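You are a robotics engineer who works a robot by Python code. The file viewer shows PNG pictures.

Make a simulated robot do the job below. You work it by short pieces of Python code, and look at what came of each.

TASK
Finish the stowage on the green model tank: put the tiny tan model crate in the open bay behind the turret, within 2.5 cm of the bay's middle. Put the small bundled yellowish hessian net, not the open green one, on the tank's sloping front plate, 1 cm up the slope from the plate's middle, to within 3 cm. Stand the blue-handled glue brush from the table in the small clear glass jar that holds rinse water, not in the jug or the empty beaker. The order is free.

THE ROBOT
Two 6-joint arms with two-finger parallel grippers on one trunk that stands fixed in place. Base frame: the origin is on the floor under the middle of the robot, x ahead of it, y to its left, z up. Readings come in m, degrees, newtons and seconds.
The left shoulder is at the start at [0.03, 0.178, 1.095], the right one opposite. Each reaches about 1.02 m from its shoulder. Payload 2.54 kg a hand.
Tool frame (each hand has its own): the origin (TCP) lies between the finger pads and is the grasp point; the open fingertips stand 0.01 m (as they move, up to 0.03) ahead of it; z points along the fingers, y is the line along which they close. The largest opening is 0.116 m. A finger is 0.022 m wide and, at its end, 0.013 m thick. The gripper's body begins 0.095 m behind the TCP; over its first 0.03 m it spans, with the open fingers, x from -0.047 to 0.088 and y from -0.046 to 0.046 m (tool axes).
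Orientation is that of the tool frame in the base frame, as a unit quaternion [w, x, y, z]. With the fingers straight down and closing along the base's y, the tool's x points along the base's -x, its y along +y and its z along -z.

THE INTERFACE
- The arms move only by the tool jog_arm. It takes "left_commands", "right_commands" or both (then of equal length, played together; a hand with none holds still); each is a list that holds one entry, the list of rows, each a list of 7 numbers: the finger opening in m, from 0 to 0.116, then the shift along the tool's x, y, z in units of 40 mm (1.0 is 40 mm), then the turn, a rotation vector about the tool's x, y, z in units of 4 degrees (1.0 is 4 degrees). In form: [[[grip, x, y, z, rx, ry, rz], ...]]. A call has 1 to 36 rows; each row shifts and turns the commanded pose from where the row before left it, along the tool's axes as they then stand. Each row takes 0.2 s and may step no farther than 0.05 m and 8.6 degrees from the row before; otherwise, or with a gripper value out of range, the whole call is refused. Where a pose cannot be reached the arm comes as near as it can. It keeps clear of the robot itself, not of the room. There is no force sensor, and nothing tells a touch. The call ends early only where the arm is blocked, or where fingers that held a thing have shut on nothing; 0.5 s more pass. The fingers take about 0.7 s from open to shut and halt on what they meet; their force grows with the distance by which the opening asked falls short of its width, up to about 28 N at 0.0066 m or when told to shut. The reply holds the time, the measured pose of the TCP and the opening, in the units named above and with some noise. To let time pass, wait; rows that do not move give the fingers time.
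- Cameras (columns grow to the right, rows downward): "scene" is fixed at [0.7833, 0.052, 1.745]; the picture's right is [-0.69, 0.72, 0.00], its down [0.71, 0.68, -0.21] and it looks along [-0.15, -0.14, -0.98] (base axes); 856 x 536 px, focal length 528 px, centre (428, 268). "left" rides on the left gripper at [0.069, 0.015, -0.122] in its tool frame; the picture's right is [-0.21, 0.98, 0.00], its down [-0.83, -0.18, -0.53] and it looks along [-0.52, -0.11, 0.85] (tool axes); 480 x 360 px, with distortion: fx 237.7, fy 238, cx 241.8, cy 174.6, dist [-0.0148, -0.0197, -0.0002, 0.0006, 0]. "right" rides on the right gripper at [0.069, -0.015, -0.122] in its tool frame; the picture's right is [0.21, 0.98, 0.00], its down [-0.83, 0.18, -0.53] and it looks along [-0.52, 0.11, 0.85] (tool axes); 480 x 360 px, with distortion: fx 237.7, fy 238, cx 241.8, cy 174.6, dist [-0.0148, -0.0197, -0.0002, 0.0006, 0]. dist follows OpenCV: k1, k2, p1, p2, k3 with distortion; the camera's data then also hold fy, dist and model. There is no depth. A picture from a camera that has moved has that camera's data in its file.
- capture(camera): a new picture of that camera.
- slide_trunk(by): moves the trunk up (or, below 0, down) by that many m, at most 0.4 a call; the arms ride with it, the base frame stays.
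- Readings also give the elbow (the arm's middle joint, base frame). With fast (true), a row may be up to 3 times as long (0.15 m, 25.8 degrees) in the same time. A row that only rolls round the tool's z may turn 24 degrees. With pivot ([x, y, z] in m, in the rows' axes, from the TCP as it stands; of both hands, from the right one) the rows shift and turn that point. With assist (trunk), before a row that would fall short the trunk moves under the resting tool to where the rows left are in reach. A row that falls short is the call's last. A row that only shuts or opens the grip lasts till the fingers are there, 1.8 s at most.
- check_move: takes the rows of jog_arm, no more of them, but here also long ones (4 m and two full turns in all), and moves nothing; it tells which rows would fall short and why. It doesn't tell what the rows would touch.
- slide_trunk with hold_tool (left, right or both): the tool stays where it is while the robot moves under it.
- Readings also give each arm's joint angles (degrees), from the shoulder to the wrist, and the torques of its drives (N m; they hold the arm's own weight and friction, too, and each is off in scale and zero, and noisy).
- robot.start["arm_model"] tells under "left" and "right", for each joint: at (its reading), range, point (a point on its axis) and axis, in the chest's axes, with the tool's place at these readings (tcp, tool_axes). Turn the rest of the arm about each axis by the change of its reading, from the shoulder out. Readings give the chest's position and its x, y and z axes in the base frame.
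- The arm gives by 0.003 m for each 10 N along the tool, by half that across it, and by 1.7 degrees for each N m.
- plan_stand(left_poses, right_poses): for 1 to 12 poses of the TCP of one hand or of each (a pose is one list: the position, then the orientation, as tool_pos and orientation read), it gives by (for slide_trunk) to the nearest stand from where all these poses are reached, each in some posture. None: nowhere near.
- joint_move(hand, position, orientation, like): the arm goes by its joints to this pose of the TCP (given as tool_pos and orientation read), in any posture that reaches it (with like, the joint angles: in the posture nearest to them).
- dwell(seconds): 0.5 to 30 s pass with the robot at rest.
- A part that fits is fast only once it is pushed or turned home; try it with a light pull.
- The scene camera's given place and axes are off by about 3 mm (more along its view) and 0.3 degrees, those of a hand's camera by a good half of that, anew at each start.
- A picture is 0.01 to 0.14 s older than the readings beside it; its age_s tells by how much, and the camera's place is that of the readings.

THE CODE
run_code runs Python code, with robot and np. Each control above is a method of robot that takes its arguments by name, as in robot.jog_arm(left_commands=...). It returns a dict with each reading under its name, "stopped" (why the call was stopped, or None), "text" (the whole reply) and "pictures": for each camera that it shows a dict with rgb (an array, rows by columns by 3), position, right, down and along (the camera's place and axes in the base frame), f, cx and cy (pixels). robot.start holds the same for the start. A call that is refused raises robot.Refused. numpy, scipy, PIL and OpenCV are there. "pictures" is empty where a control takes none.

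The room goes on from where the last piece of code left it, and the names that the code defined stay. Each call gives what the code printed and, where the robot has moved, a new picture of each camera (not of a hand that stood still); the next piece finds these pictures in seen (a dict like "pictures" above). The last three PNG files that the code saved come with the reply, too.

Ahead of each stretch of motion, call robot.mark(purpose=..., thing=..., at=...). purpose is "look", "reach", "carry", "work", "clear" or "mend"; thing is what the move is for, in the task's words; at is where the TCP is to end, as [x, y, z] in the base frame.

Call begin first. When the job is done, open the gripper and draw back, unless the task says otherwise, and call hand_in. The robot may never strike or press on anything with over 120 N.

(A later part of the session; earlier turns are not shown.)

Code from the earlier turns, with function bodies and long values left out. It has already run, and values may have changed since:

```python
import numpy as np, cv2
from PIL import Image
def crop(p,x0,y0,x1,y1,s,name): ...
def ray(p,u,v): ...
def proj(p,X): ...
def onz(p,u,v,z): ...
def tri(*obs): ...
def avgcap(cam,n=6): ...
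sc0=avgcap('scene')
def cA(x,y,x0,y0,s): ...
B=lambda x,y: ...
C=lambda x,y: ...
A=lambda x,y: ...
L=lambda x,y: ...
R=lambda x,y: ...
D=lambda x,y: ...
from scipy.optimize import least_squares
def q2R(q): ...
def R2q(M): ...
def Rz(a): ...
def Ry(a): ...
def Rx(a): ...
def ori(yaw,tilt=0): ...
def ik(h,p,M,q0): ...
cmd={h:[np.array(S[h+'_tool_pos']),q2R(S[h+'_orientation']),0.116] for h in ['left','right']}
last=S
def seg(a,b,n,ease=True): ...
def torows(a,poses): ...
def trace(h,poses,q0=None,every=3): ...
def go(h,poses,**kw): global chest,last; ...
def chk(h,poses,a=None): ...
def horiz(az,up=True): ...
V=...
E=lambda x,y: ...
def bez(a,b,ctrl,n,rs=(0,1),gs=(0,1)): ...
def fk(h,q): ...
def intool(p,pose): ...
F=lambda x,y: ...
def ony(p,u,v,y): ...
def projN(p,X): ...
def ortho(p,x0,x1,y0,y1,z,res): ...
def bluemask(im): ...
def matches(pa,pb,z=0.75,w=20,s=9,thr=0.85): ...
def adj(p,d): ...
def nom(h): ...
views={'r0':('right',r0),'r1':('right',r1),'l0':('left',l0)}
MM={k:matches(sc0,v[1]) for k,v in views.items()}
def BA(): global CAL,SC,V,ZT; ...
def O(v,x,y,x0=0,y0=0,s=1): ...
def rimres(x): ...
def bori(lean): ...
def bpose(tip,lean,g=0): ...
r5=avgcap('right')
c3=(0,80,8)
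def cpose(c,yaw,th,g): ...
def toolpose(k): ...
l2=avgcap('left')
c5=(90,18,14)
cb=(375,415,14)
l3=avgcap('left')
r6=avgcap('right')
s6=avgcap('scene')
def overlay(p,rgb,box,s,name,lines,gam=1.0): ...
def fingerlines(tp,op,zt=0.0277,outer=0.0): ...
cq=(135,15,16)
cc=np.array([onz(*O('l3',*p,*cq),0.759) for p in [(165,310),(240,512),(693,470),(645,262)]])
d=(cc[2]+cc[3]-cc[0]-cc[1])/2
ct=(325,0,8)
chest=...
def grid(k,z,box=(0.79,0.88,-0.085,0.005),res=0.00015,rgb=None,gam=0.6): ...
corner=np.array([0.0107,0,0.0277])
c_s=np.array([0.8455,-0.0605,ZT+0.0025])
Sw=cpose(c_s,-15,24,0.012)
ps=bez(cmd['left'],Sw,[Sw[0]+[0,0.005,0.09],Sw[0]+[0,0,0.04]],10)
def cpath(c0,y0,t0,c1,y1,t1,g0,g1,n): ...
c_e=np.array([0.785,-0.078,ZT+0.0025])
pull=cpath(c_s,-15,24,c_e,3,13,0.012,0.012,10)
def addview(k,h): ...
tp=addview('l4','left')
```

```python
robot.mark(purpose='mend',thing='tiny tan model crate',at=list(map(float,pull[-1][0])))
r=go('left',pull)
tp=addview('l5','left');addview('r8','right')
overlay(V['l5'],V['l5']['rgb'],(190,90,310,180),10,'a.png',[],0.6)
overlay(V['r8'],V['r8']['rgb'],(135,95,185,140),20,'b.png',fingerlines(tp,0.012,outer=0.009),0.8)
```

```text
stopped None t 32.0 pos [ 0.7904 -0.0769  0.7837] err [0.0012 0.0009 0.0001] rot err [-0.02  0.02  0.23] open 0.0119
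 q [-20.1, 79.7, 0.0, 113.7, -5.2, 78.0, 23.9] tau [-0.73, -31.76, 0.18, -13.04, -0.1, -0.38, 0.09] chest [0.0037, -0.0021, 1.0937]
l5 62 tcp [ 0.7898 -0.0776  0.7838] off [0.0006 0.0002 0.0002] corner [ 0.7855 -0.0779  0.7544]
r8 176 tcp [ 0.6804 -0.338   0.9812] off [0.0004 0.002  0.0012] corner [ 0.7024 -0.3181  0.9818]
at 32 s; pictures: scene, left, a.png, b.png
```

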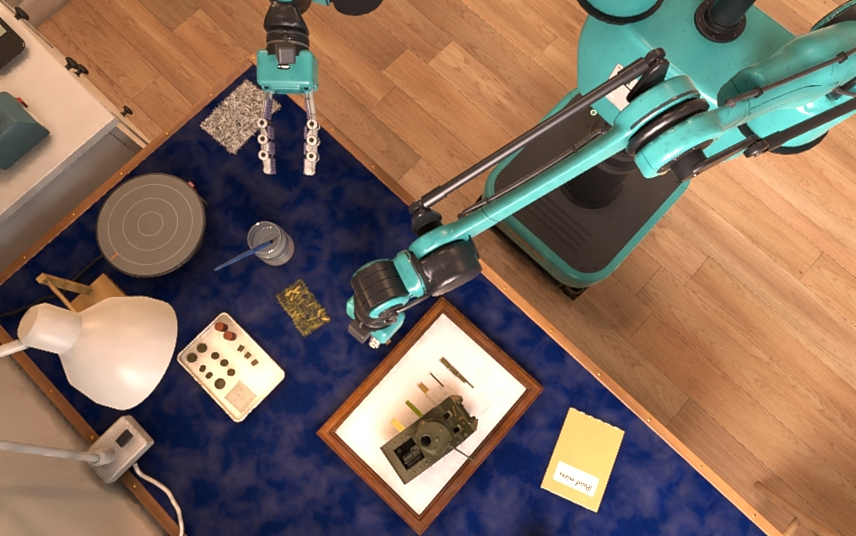

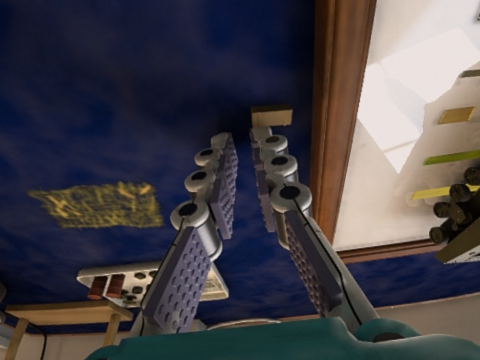

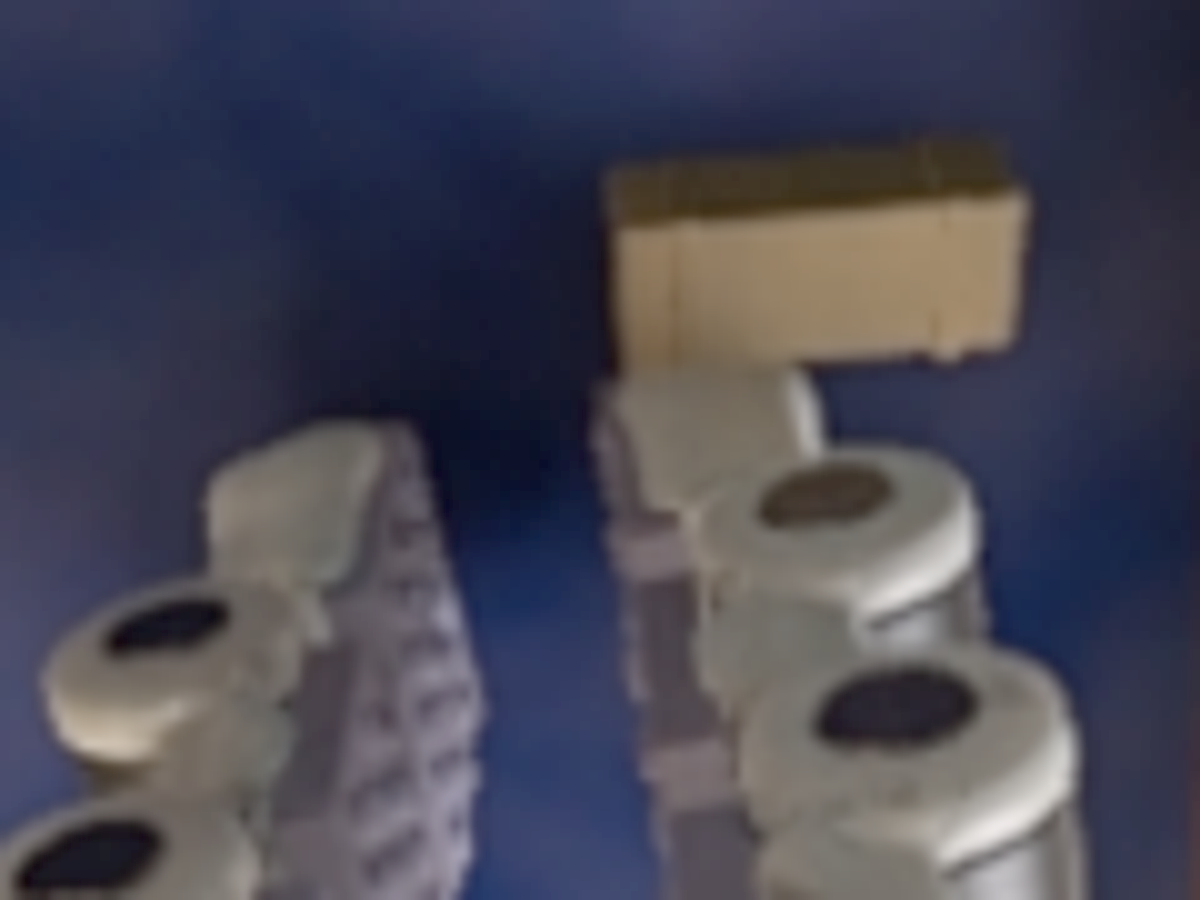

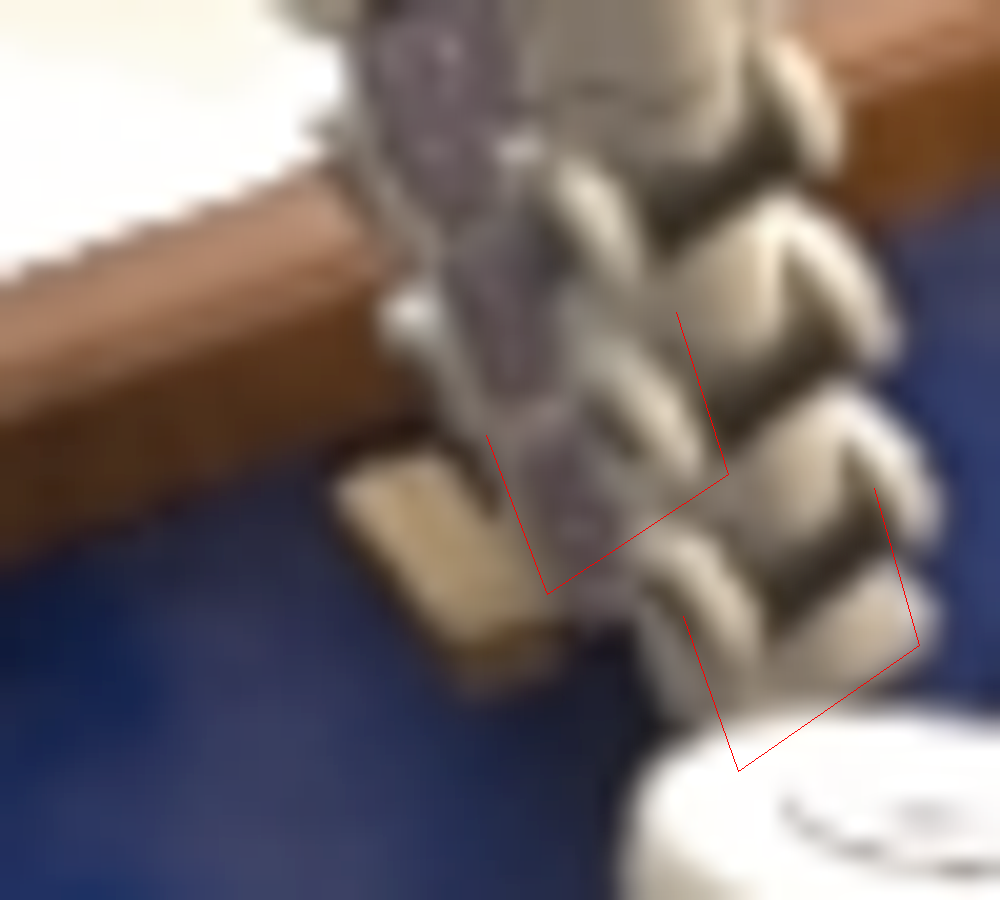

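```python
cq=(190,90,10)
cc=np.array([onz(*O('l5',*p,*cq),0.759) for p in [(612,226),(622,374),(1015,348),(1030,187)]]);print(cc,cc.mean(0))
d=(cc[2]+cc[3]-cc[0]-cc[1])/2;print(np.linalg.norm(d),np.degrees(np.arctan2(-d[0],d[1])))
print(onz(*O('l5',607,167,*cq),ZT),onz(*O('l5',1000,137,*cq),ZT))
bx=(0.74,0.83,-0.095,-0.005)
Image.fromarray(np.hstack([grid('l5',0.759,bx),grid('l5',ZT,bx)])).save('a.png')
# finger outline in the tool frame
n=adj(nom('left'),CAL['left'])
def onx(p,u,v,x):
    o,d=ray(p,u,v); return o+d*(x-o[0])/d[0]
for p in [(592,385),(615,385),(680,350),(785,352),(810,390),(825,440),(978,510),(830,497),(700,540)]:
    print(p,[onx(n,*cA(*p,*cq),x) for x in (0.011,0.008)])
overlay(V['r8'],V['r8']['rgb'],(150,115,330,190),7,'b.png',[],0.8)
s7=avgcap('scene');overlay(SC,s7['rgb'],(250,110,330,185),14,'c.png',fingerlines(toolpose('r8'),0.0483,0.0263)+fingerlines(toolpose('r8'),0.0483,0.0263,0.013))
```

```text
[[ 0.7714 -0.0692  0.759 ]
 [ 0.7818 -0.0699  0.759 ]
 [ 0.7845 -0.0454  0.759 ]
 [ 0.7734 -0.0444  0.759 ]] [ 0.7778 -0.0572  0.759 ]
0.0247692285866767 -5.334147406871434
[ 0.7716 -0.069   0.7517] [ 0.774  -0.0448  0.7517]
(592, 385) [array([0.011 , 0.006 , 0.0265]), array([0.008 , 0.0055, 0.0344])]
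(615, 385) [array([0.011 , 0.0074, 0.0257]), array([0.008 , 0.0071, 0.0335])]
(680, 350) [array([0.011 , 0.0119, 0.0295]), array([0.008 , 0.0118, 0.0374])]
(785, 352) [array([0.011 , 0.0184, 0.0253]), array([0.008 , 0.0187, 0.0331])]
(810, 390) [array([0.011 , 0.0193, 0.0183]), array([0.008 , 0.0196, 0.0257])]
(825, 440) [array([0.011 , 0.0194, 0.0104]), array([0.008 , 0.0197, 0.0173])]
(978, 510) [array([ 0.011 ,  0.0261, -0.0027]), array([0.008 , 0.0268, 0.0035])]
(830, 497) [array([0.011 , 0.0188, 0.0025]), array([0.008 , 0.0191, 0.0091])]
(700, 540) [array([0.011 , 0.0114, 0.0004]), array([0.008 , 0.0112, 0.0068])]
at 32 s; pictures: a.png, b.png, c.png
```

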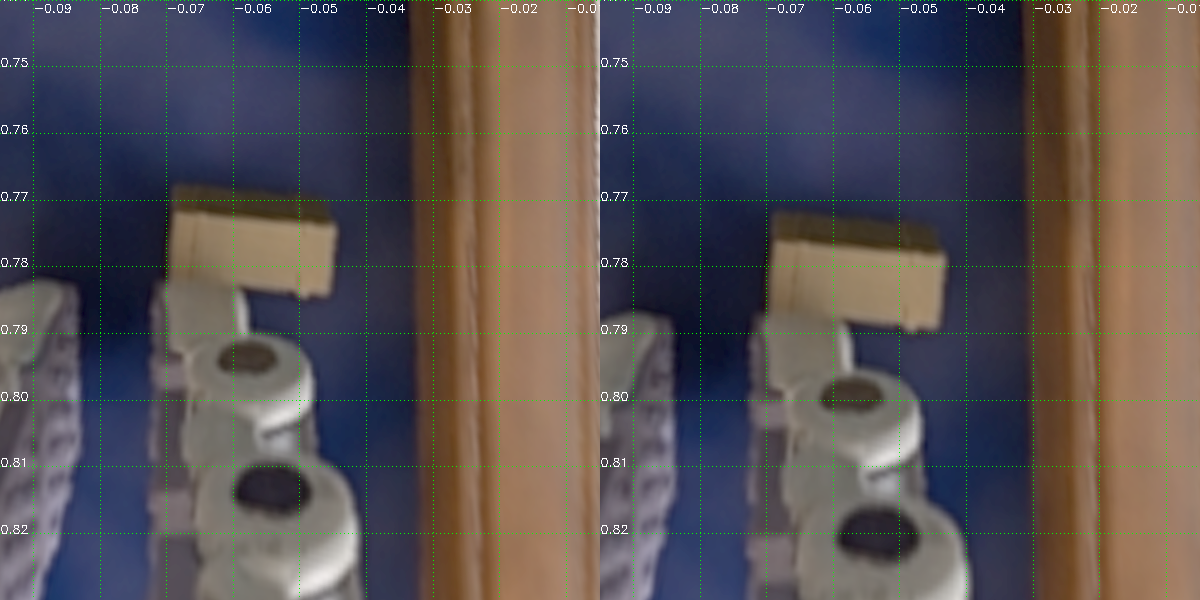

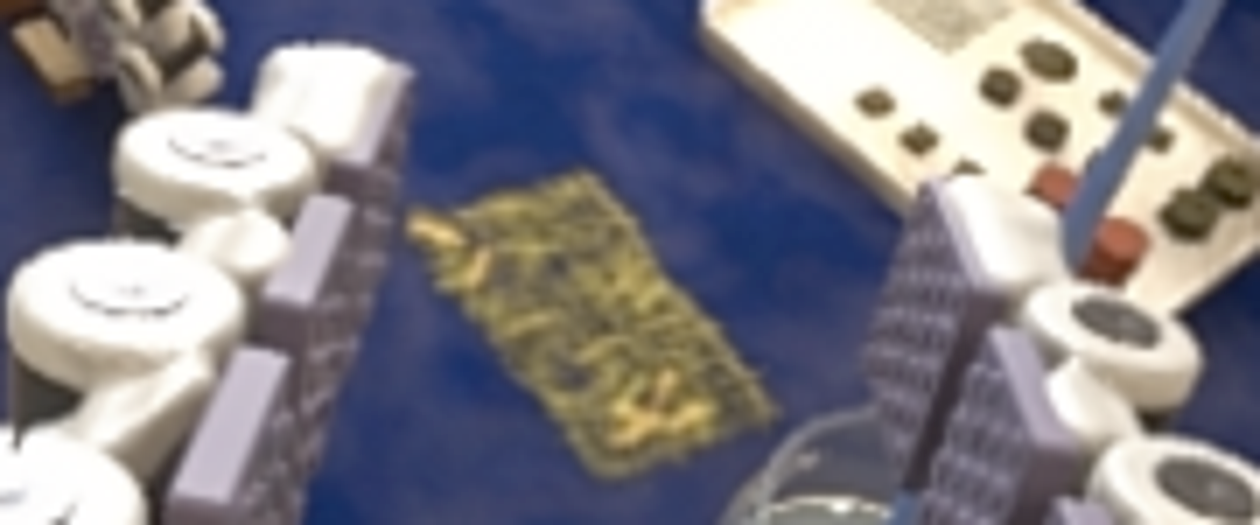

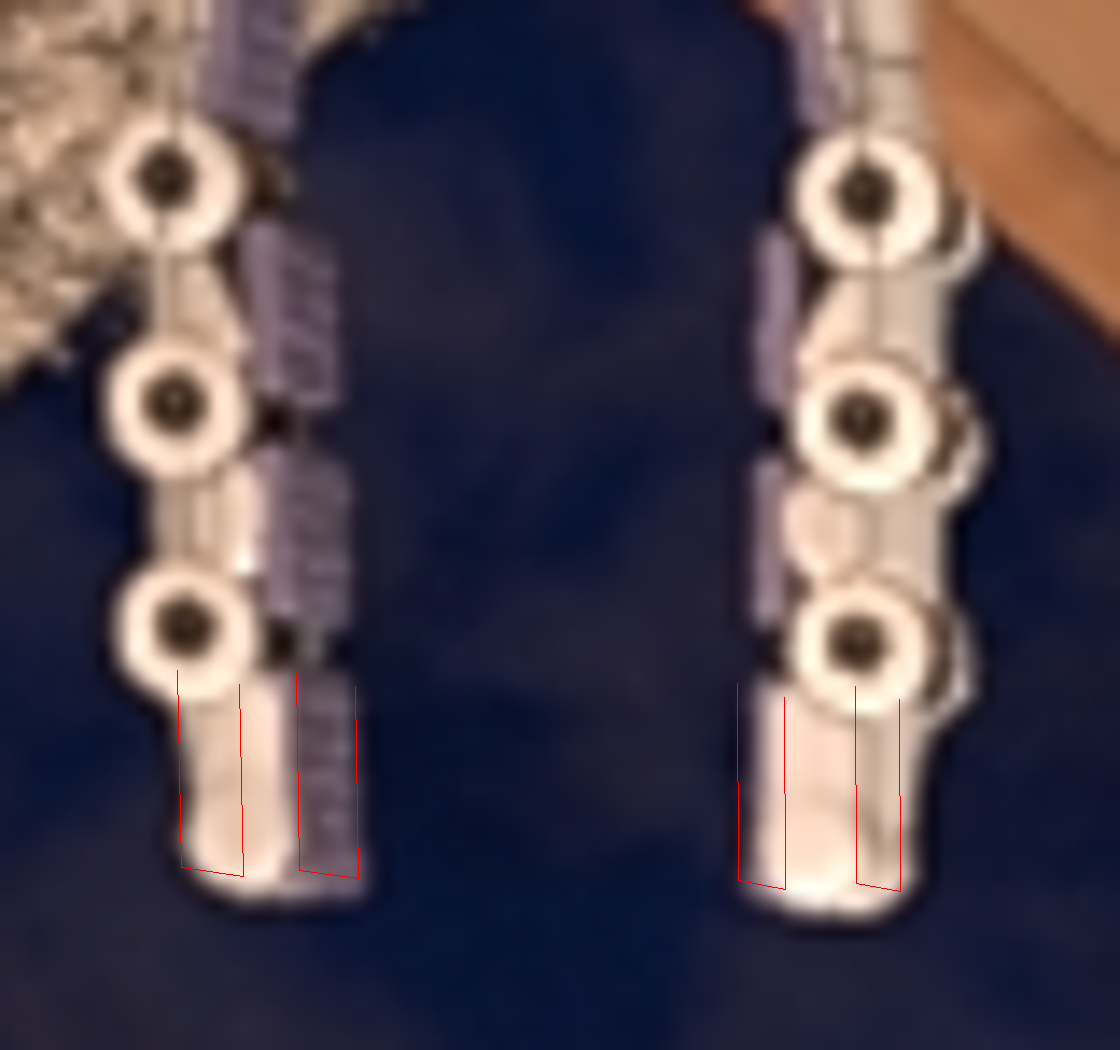

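```python
zc=ZT+0.003
com=np.array([0.7778,-0.0572]);yaw=-5.3
u=lambda a:np.array([np.cos(np.radians(a)),np.sin(np.radians(a))])
ps=[cpose([0.788,-0.0765,zc],2,13,0.006),cpose([0.7895,-0.071,zc],0,13,0),cpose([0.7895,-0.064,zc],-3,13,0),cpose([0.788,-0.0585,zc],-5,13,0),cpose(np.r_[com+0.0075*u(yaw),zc],yaw,13,0)]
for i in range(10):
    for k in range(10):
        com=com-0.0004*u(yaw);yaw=min(30,yaw+np.degrees(0.0004/0.035))
    ps.append(cpose(np.r_[com+0.0075*u(yaw),zc],yaw,13-0.4*(i+1),0))
print(com,yaw)
for p,M,g_ in ps: print((p+M@corner).round(4),max((p+M@np.array([sx*.011,g_/2+.013,z]))[1] for sx in(1,-1) for z in (0.028,0.012)).round(4))
chk('left',ps)
assert 'every row' in robot.check_move(left_commands=[torows(cmd['left'],ps)])['text']
robot.mark(purpose='mend',thing='tiny tan model crate',at=list(map(float,ps[-1][0])))
r=go('left',ps)
tp=addview('l6','left');addview('r9','right')
overlay(V['l6'],V['l6']['rgb'],(190,90,310,180),10,'a.png',[],0.6)
overlay(V['r9'],V['r9']['rgb'],(120,100,175,150),20,'b.png',fingerlines(tp,0.0,outer=0.009),0.8)
```

```text
[ 0.7411 -0.0708] 30
[ 0.788  -0.0765  0.7547] -0.0598
[ 0.7895 -0.071   0.7547] -0.058
[ 0.7895 -0.064   0.7547] -0.0508
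[ 0.788  -0.0585  0.7547] -0.0452
[ 0.7853 -0.0579  0.7547] -0.0446
[ 0.7813 -0.0569  0.7547] -0.0434
[ 0.7772 -0.0563  0.7547] -0.0405
[ 0.7732 -0.0562  0.7547] -0.0383
[ 0.7691 -0.0566  0.7547] -0.0368
[ 0.7651 -0.0574  0.7547] -0.036
[ 0.7614 -0.0591  0.7547] -0.0371
[ 0.758  -0.0611  0.7547] -0.0391
[ 0.7545 -0.0631  0.7547] -0.0411
[ 0.751  -0.0651  0.7547] -0.0431
[ 0.7476 -0.0671  0.7547] -0.0451
max step 0.006780473224229715 6.560281739857508 15
every row is in reach
stopped None t 35.5 pos [ 0.7534 -0.0632  0.7829] err [ 0.0004  0.0008 -0.0008] rot err [-0.01 -0.14  0.1 ] open 0.0001
 q [-20.7, 76.0, 0.0, 117.6, -7.0, 83.9, 51.2] tau [-0.45, -31.73, 0.23, -12.05, -0.11, -0.15, 0.03] chest [0.0036, -0.0021, 1.0938]
l6 37 tcp [ 0.7523 -0.0632  0.7839] off [-0.0007  0.0008  0.0002] corner [ 0.747  -0.0663  0.7549]
r9 169 tcp [ 0.6802 -0.3379  0.9814] off [0.0002 0.0021 0.0014] corner [ 0.7022 -0.318   0.982 ]
at 36 s; pictures: scene, left, a.png, b.png
```

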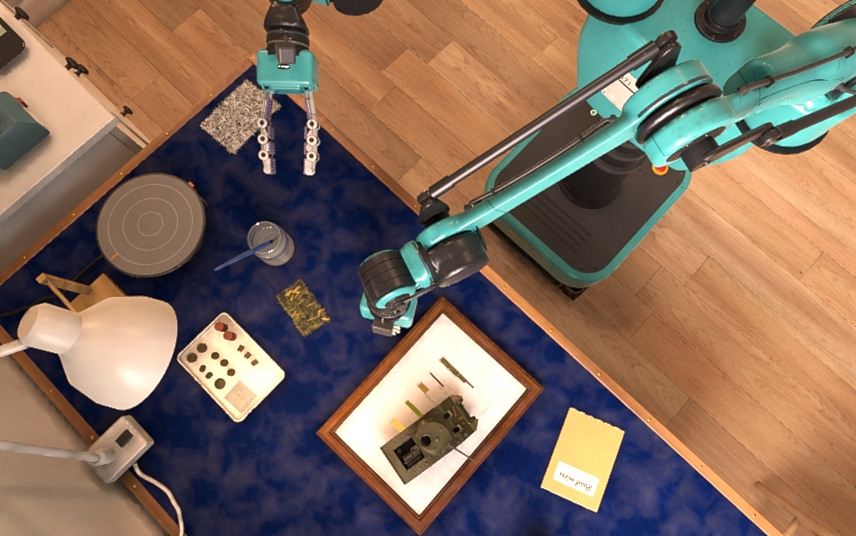

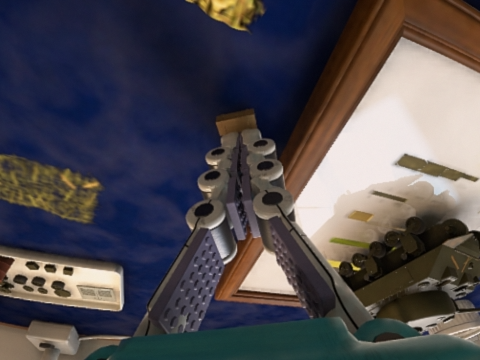

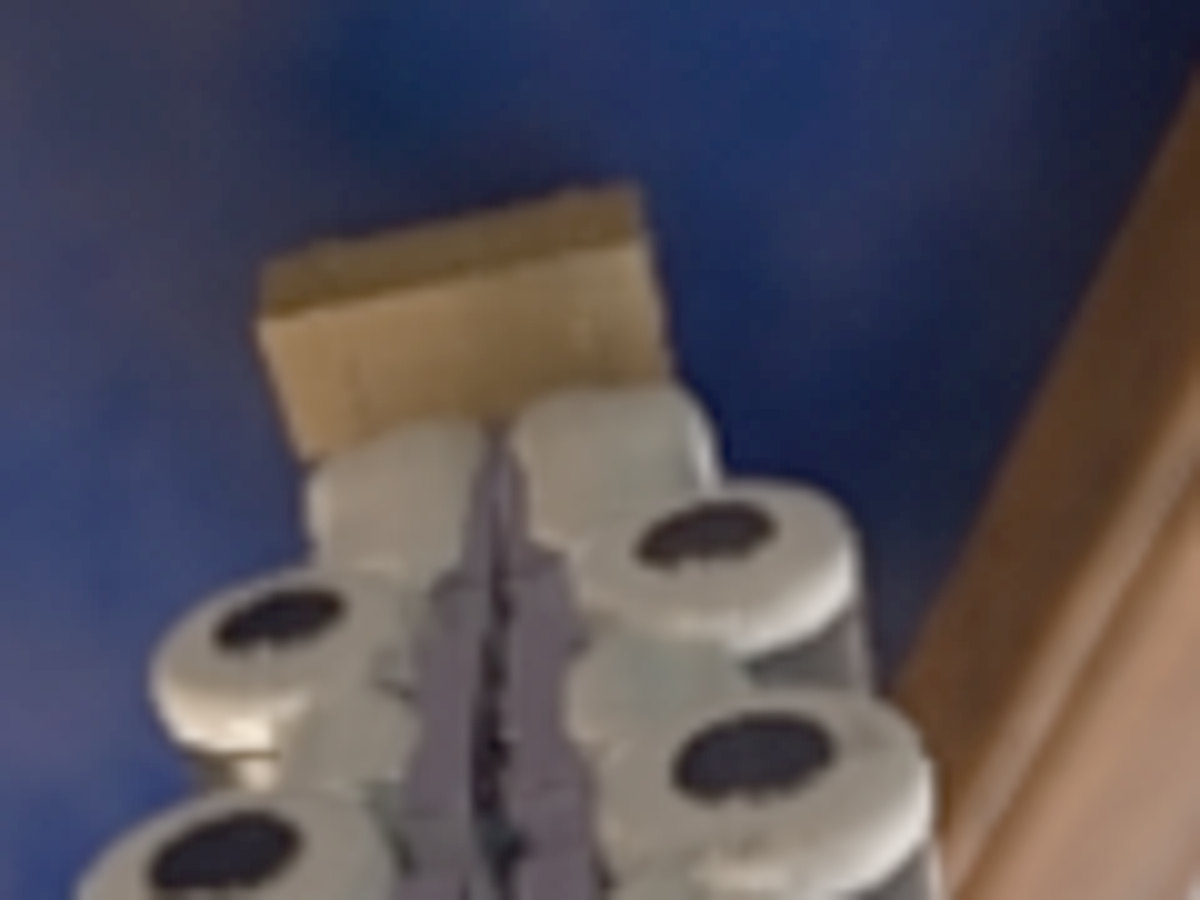

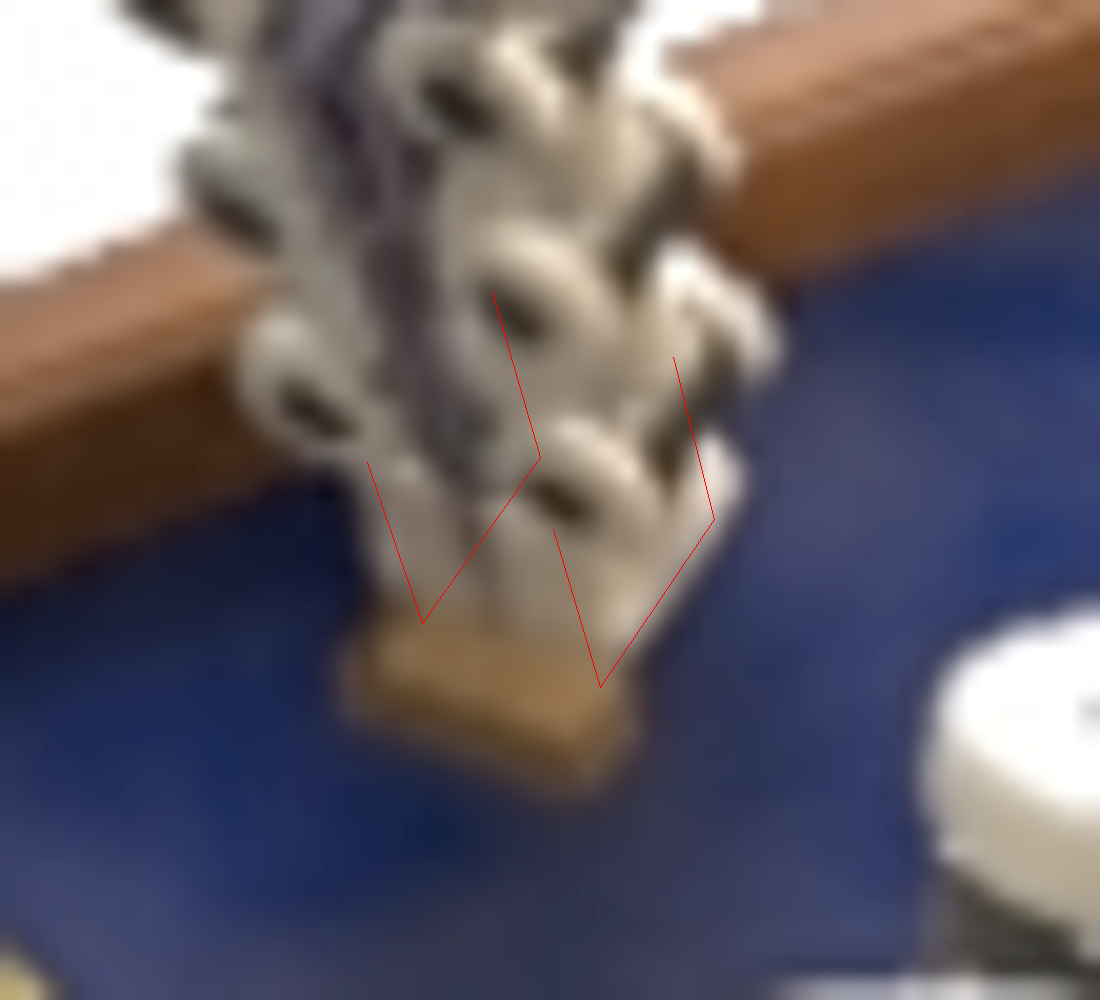

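```python
cc=np.array([onz(*O('l6',*p,*cq),0.759) for p in [(257,318),(647,237)]]);cb_=np.array([onz(*O('l6',*p,*cq),ZT) for p in [(263,258),(640,180)]]);print(cc,cb_)
d=cc[1]-cc[0];yawc=np.degrees(np.arctan2(-d[0],d[1]));print(np.linalg.norm(d),yawc)
nearc=(cc.mean(0)+cb_.mean(0))[:2]/2;print(nearc)
overlay(V['l2'],V['l2']['rgb'],(195,110,295,180),12,'a.png',fingerlines(toolpose('l2'),0.024),0.6)
overlay(V['l6'],V['l6']['rgb'],(170,0,280,50),10,'b.png',[],0.8)
overlay(V['l6'],V['l6']['rgb'],(380,200,480,360),7,'c.png',[],0.6)
```

```text
[[ 0.7435 -0.0834  0.759 ]
 [ 0.7314 -0.0622  0.759 ]] [[ 0.7432 -0.0834  0.7517]
 [ 0.7312 -0.0622  0.7517]]
0.024373099533062347 29.70798241168247
[ 0.7373 -0.0728]
at 36 s; pictures: a.png, b.png, c.png
```

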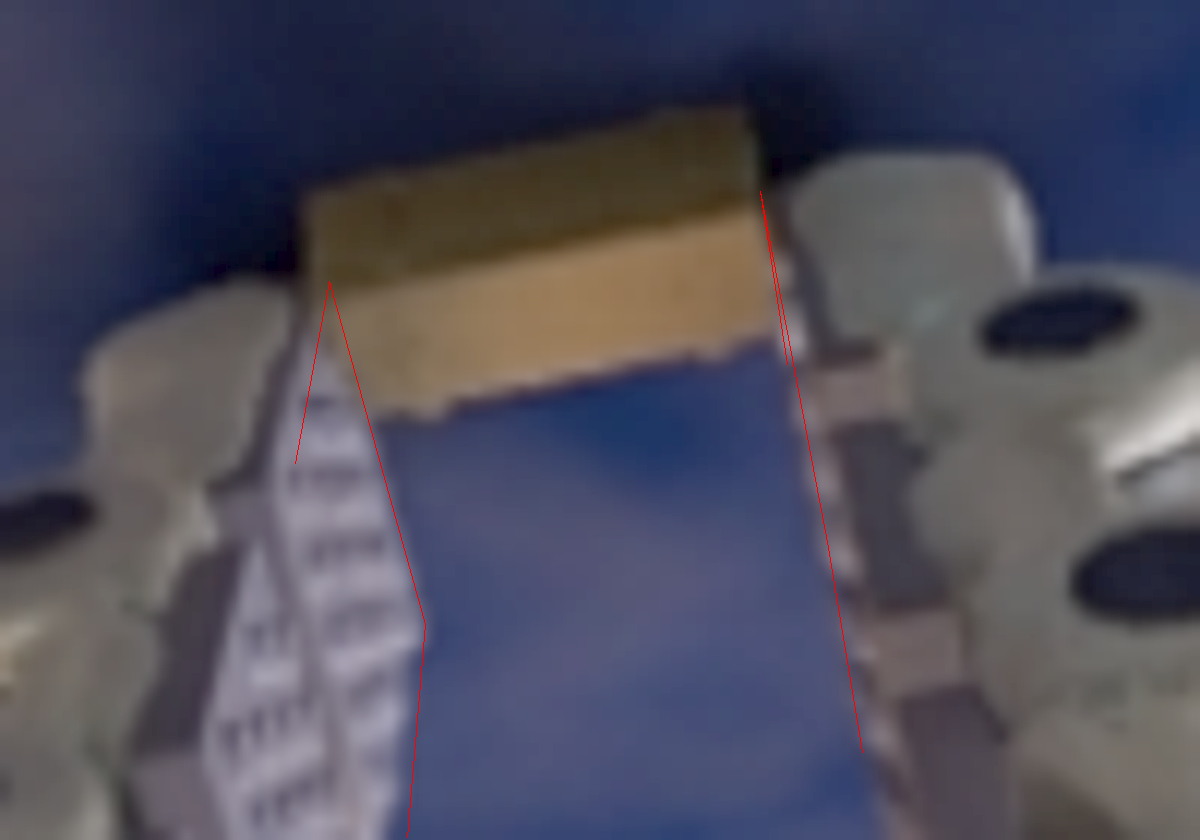

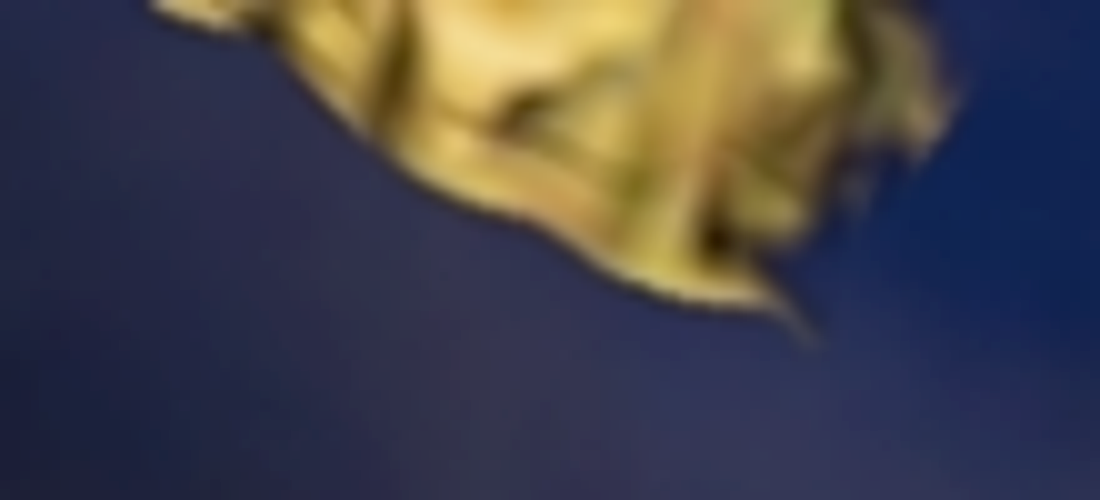

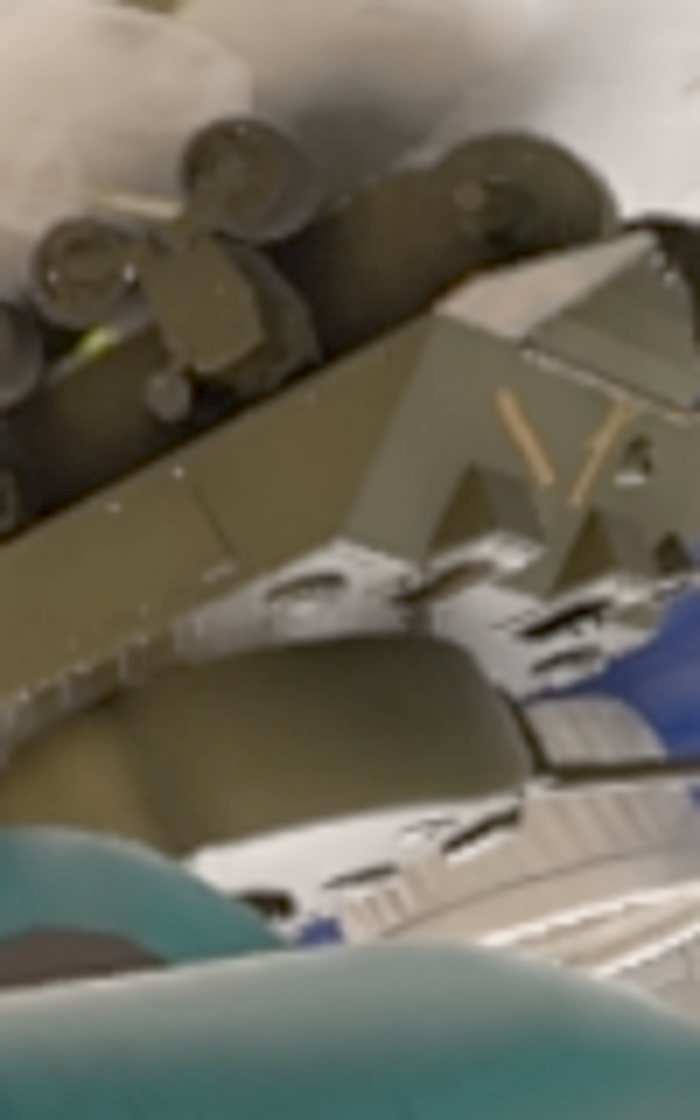

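```python
off=np.array([-0.0005,0.0008,0])
cg=np.r_[nearc-0.002*u(30),0]-off
c0=np.array([0.7476,-0.0671,0])
ps=[cpose(c0+np.r_[0.001*u(30),ZT+0.008],30,8.5,0.0),
    cpose(c0*0.8+cg*0.2+[0,0,ZT+0.014],30,7.5,0.012),
    cpose(c0*0.45+cg*0.55+[0,0,ZT+0.017],30,6,0.024),
    cpose(c0*0.15+cg*0.85+[0,0,ZT+0.017],30,5,0.033),
    cpose(cg+[0,0,ZT+0.014],30,4,0.033),
    cpose(cg+[0,0,ZT+0.009],30,4,0.033),
    cpose(cg+[0,0,ZT+0.004],30,4,0.033),
    cpose(cg+[0,0,ZT+0.0003],30,4,0.033)]
ps+=[ps[-1],[ps[-1][0],ps[-1][1],0.0185]]
for p,M,g_ in ps: print((p+M@corner).round(4),max((p+M@np.array([sx*.011,g_/2+.013,z]))[1] for sx in(1,-1) for z in (0.028,0.012)).round(4))
chk('left',ps)
assert 'every row' in robot.check_move(left_commands=[torows(cmd['left'],ps)])['text']
robot.mark(purpose='mend',thing='tiny tan model crate',at=list(map(float,ps[-1][0])))
r=go('left',ps)
tp=addview('l7','left');addview('r10','right')
overlay(V['l7'],V['l7']['rgb'],(195,110,295,180),12,'a.png',fingerlines(tp,0.024),0.6)
overlay(V['r10'],V['r10']['rgb'],(120,100,175,150),20,'b.png',[],0.7)
overlay(V['l7'],V['l7']['rgb'],(160,0,290,80),9,'c.png',[],0.8)
```

```text
[ 0.7485 -0.0666  0.7597] -0.0446
[ 0.7453 -0.0686  0.7657] -0.0414
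[ 0.7413 -0.0712  0.7687] -0.0388
[ 0.7378 -0.0735  0.7687] -0.0371
[ 0.7361 -0.0746  0.7657] -0.0382
[ 0.7361 -0.0746  0.7607] -0.0382
[ 0.7361 -0.0746  0.7557] -0.0382
[ 0.7361 -0.0746  0.752 ] -0.0382
[ 0.7361 -0.0746  0.752 ] -0.0382
[ 0.7361 -0.0746  0.752 ] -0.0445
max step 0.00671480146333328 1.4999999999999987 10
every row is in reach
stopped None t 38.6 pos [ 0.745  -0.0714  0.7797] err [ 0.0013 -0.0012 -0.0006] rot err [-0.09  0.3   0.16] open 0.024
 q [-20.1, 78.2, 0.0, 115.0, -3.0, 87.4, 50.3] tau [-0.42, -31.5, 0.3, -12.35, -0.11, -0.18, 0.05] chest [0.0037, -0.0021, 1.0937]
l7 25 tcp [ 0.7435 -0.0696  0.7808] off [-0.0002  0.0006  0.0004] corner [ 0.7358 -0.0739  0.7524]
r10 169 tcp [ 0.6804 -0.338   0.9813] off [0.0004 0.002  0.0013] corner [ 0.7024 -0.318   0.9818]
at 39 s; pictures: scene, left, a.png, b.png, c.png
```

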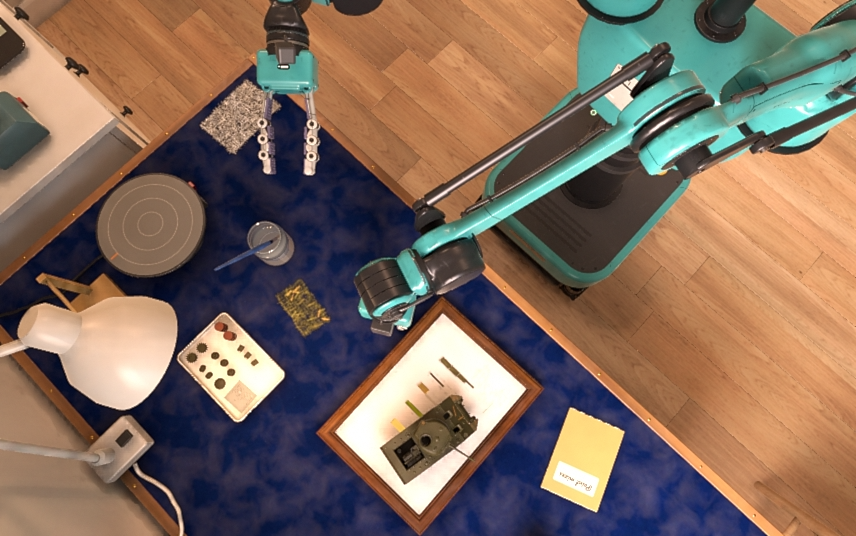

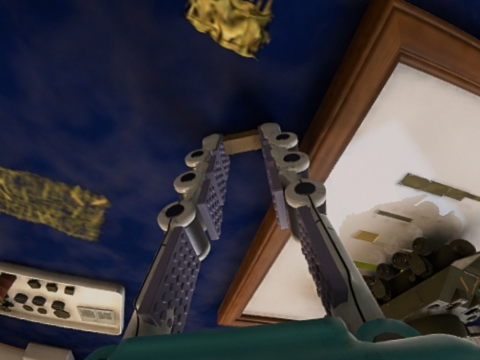

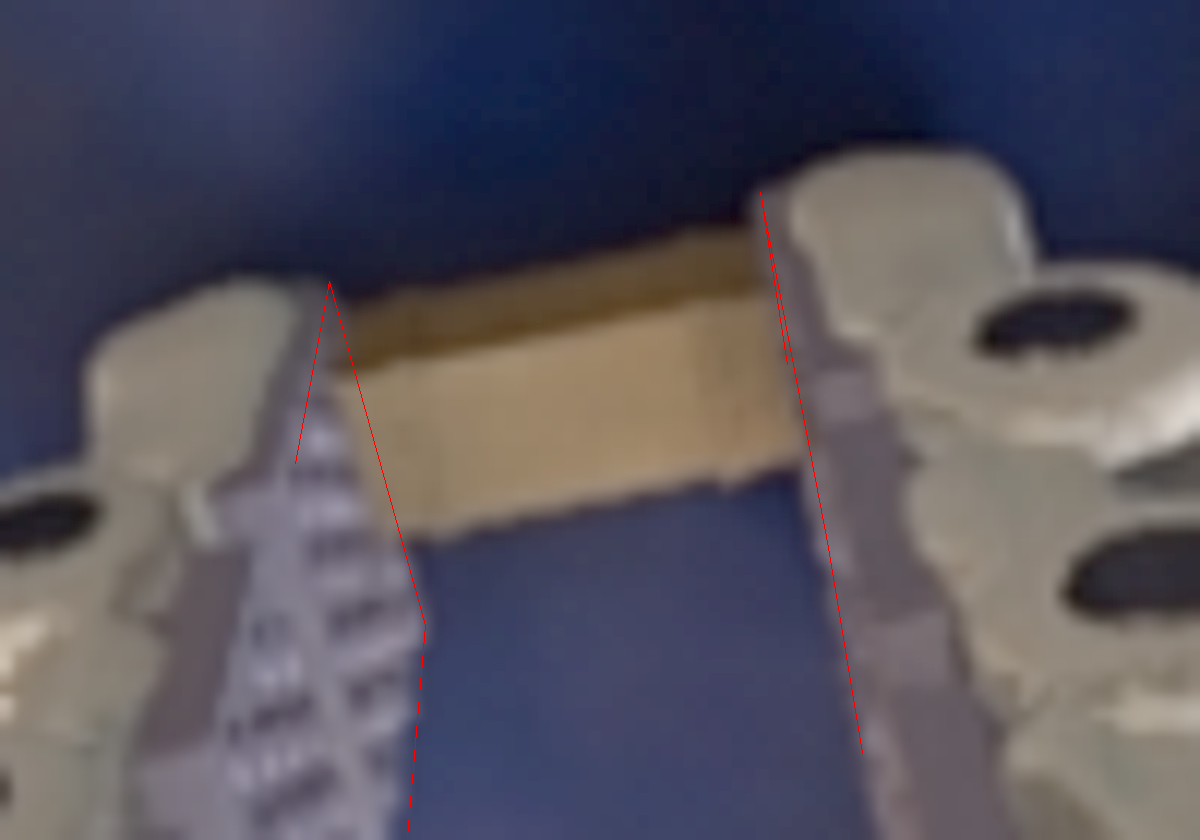

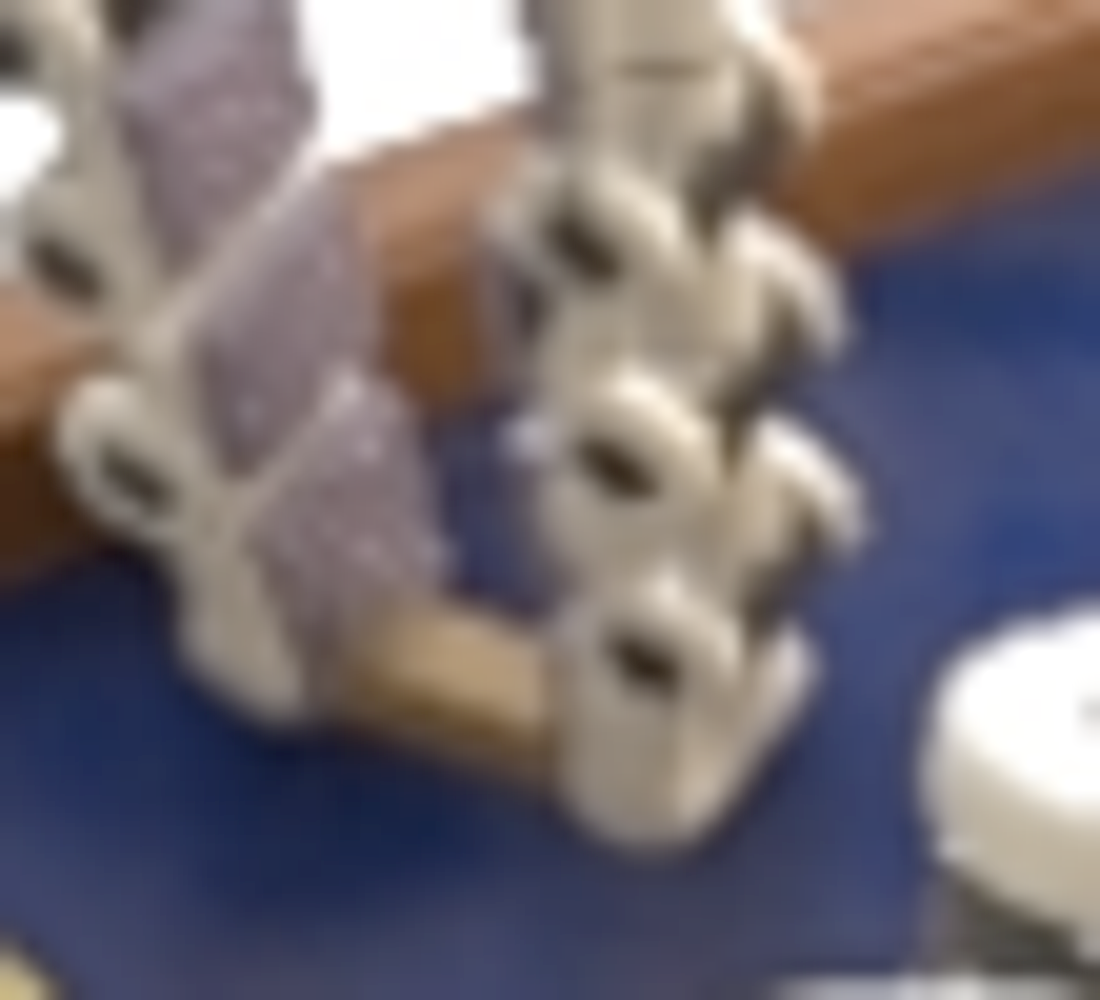

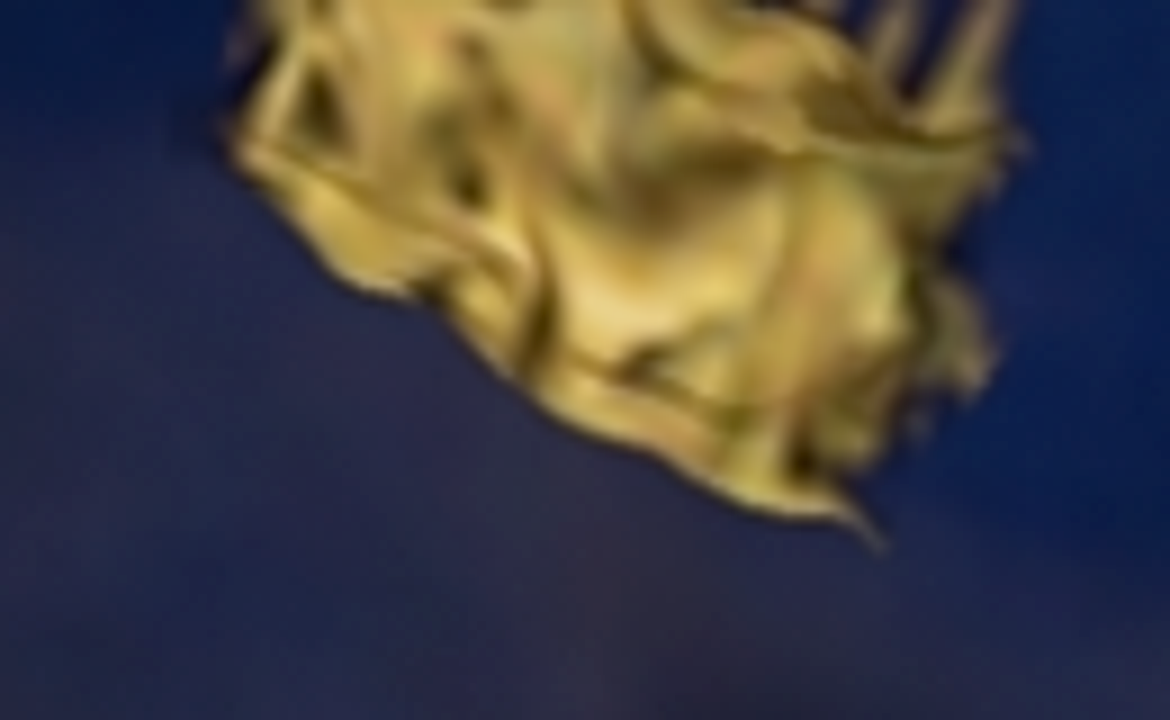

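```python
g=0.0185
a=cmd['left']
ps=[[a[0]+[0,0,z],a[1],g] for z in (0.004,0.011,0.02,0.03)]
robot.mark(purpose='carry',thing='tiny tan model crate',at=[0.882,0.116,0.843])
r=go('left',ps)
tp=addview('l8','left')
overlay(V['l8'],V['l8']['rgb'],(195,110,295,180),12,'a.png',fingerlines(tp,0.024),0.6)
overlay(V['l8'],V['l8']['rgb'],(160,0,290,80),9,'c.png',[],0.8)
```

```text
stopped None t 40.0 pos [ 0.7433 -0.0706  0.8116] err [-0.0004 -0.0004  0.0013] rot err [-0.09  0.3   0.16] open 0.024
 q [-20.2, 74.7, 0.0, 113.1, -3.0, 87.4, 50.3] tau [0.17, -31.87, 0.14, -12.79, -0.03, -0.11, 0.03] chest [0.0036, -0.0021, 1.0937]
l8 46 tcp [ 0.7426 -0.0703  0.8108] off [-0.0011 -0.0001  0.0004] corner [ 0.7349 -0.0747  0.7825]
at 40 s; pictures: scene, left, a.png, c.png
```

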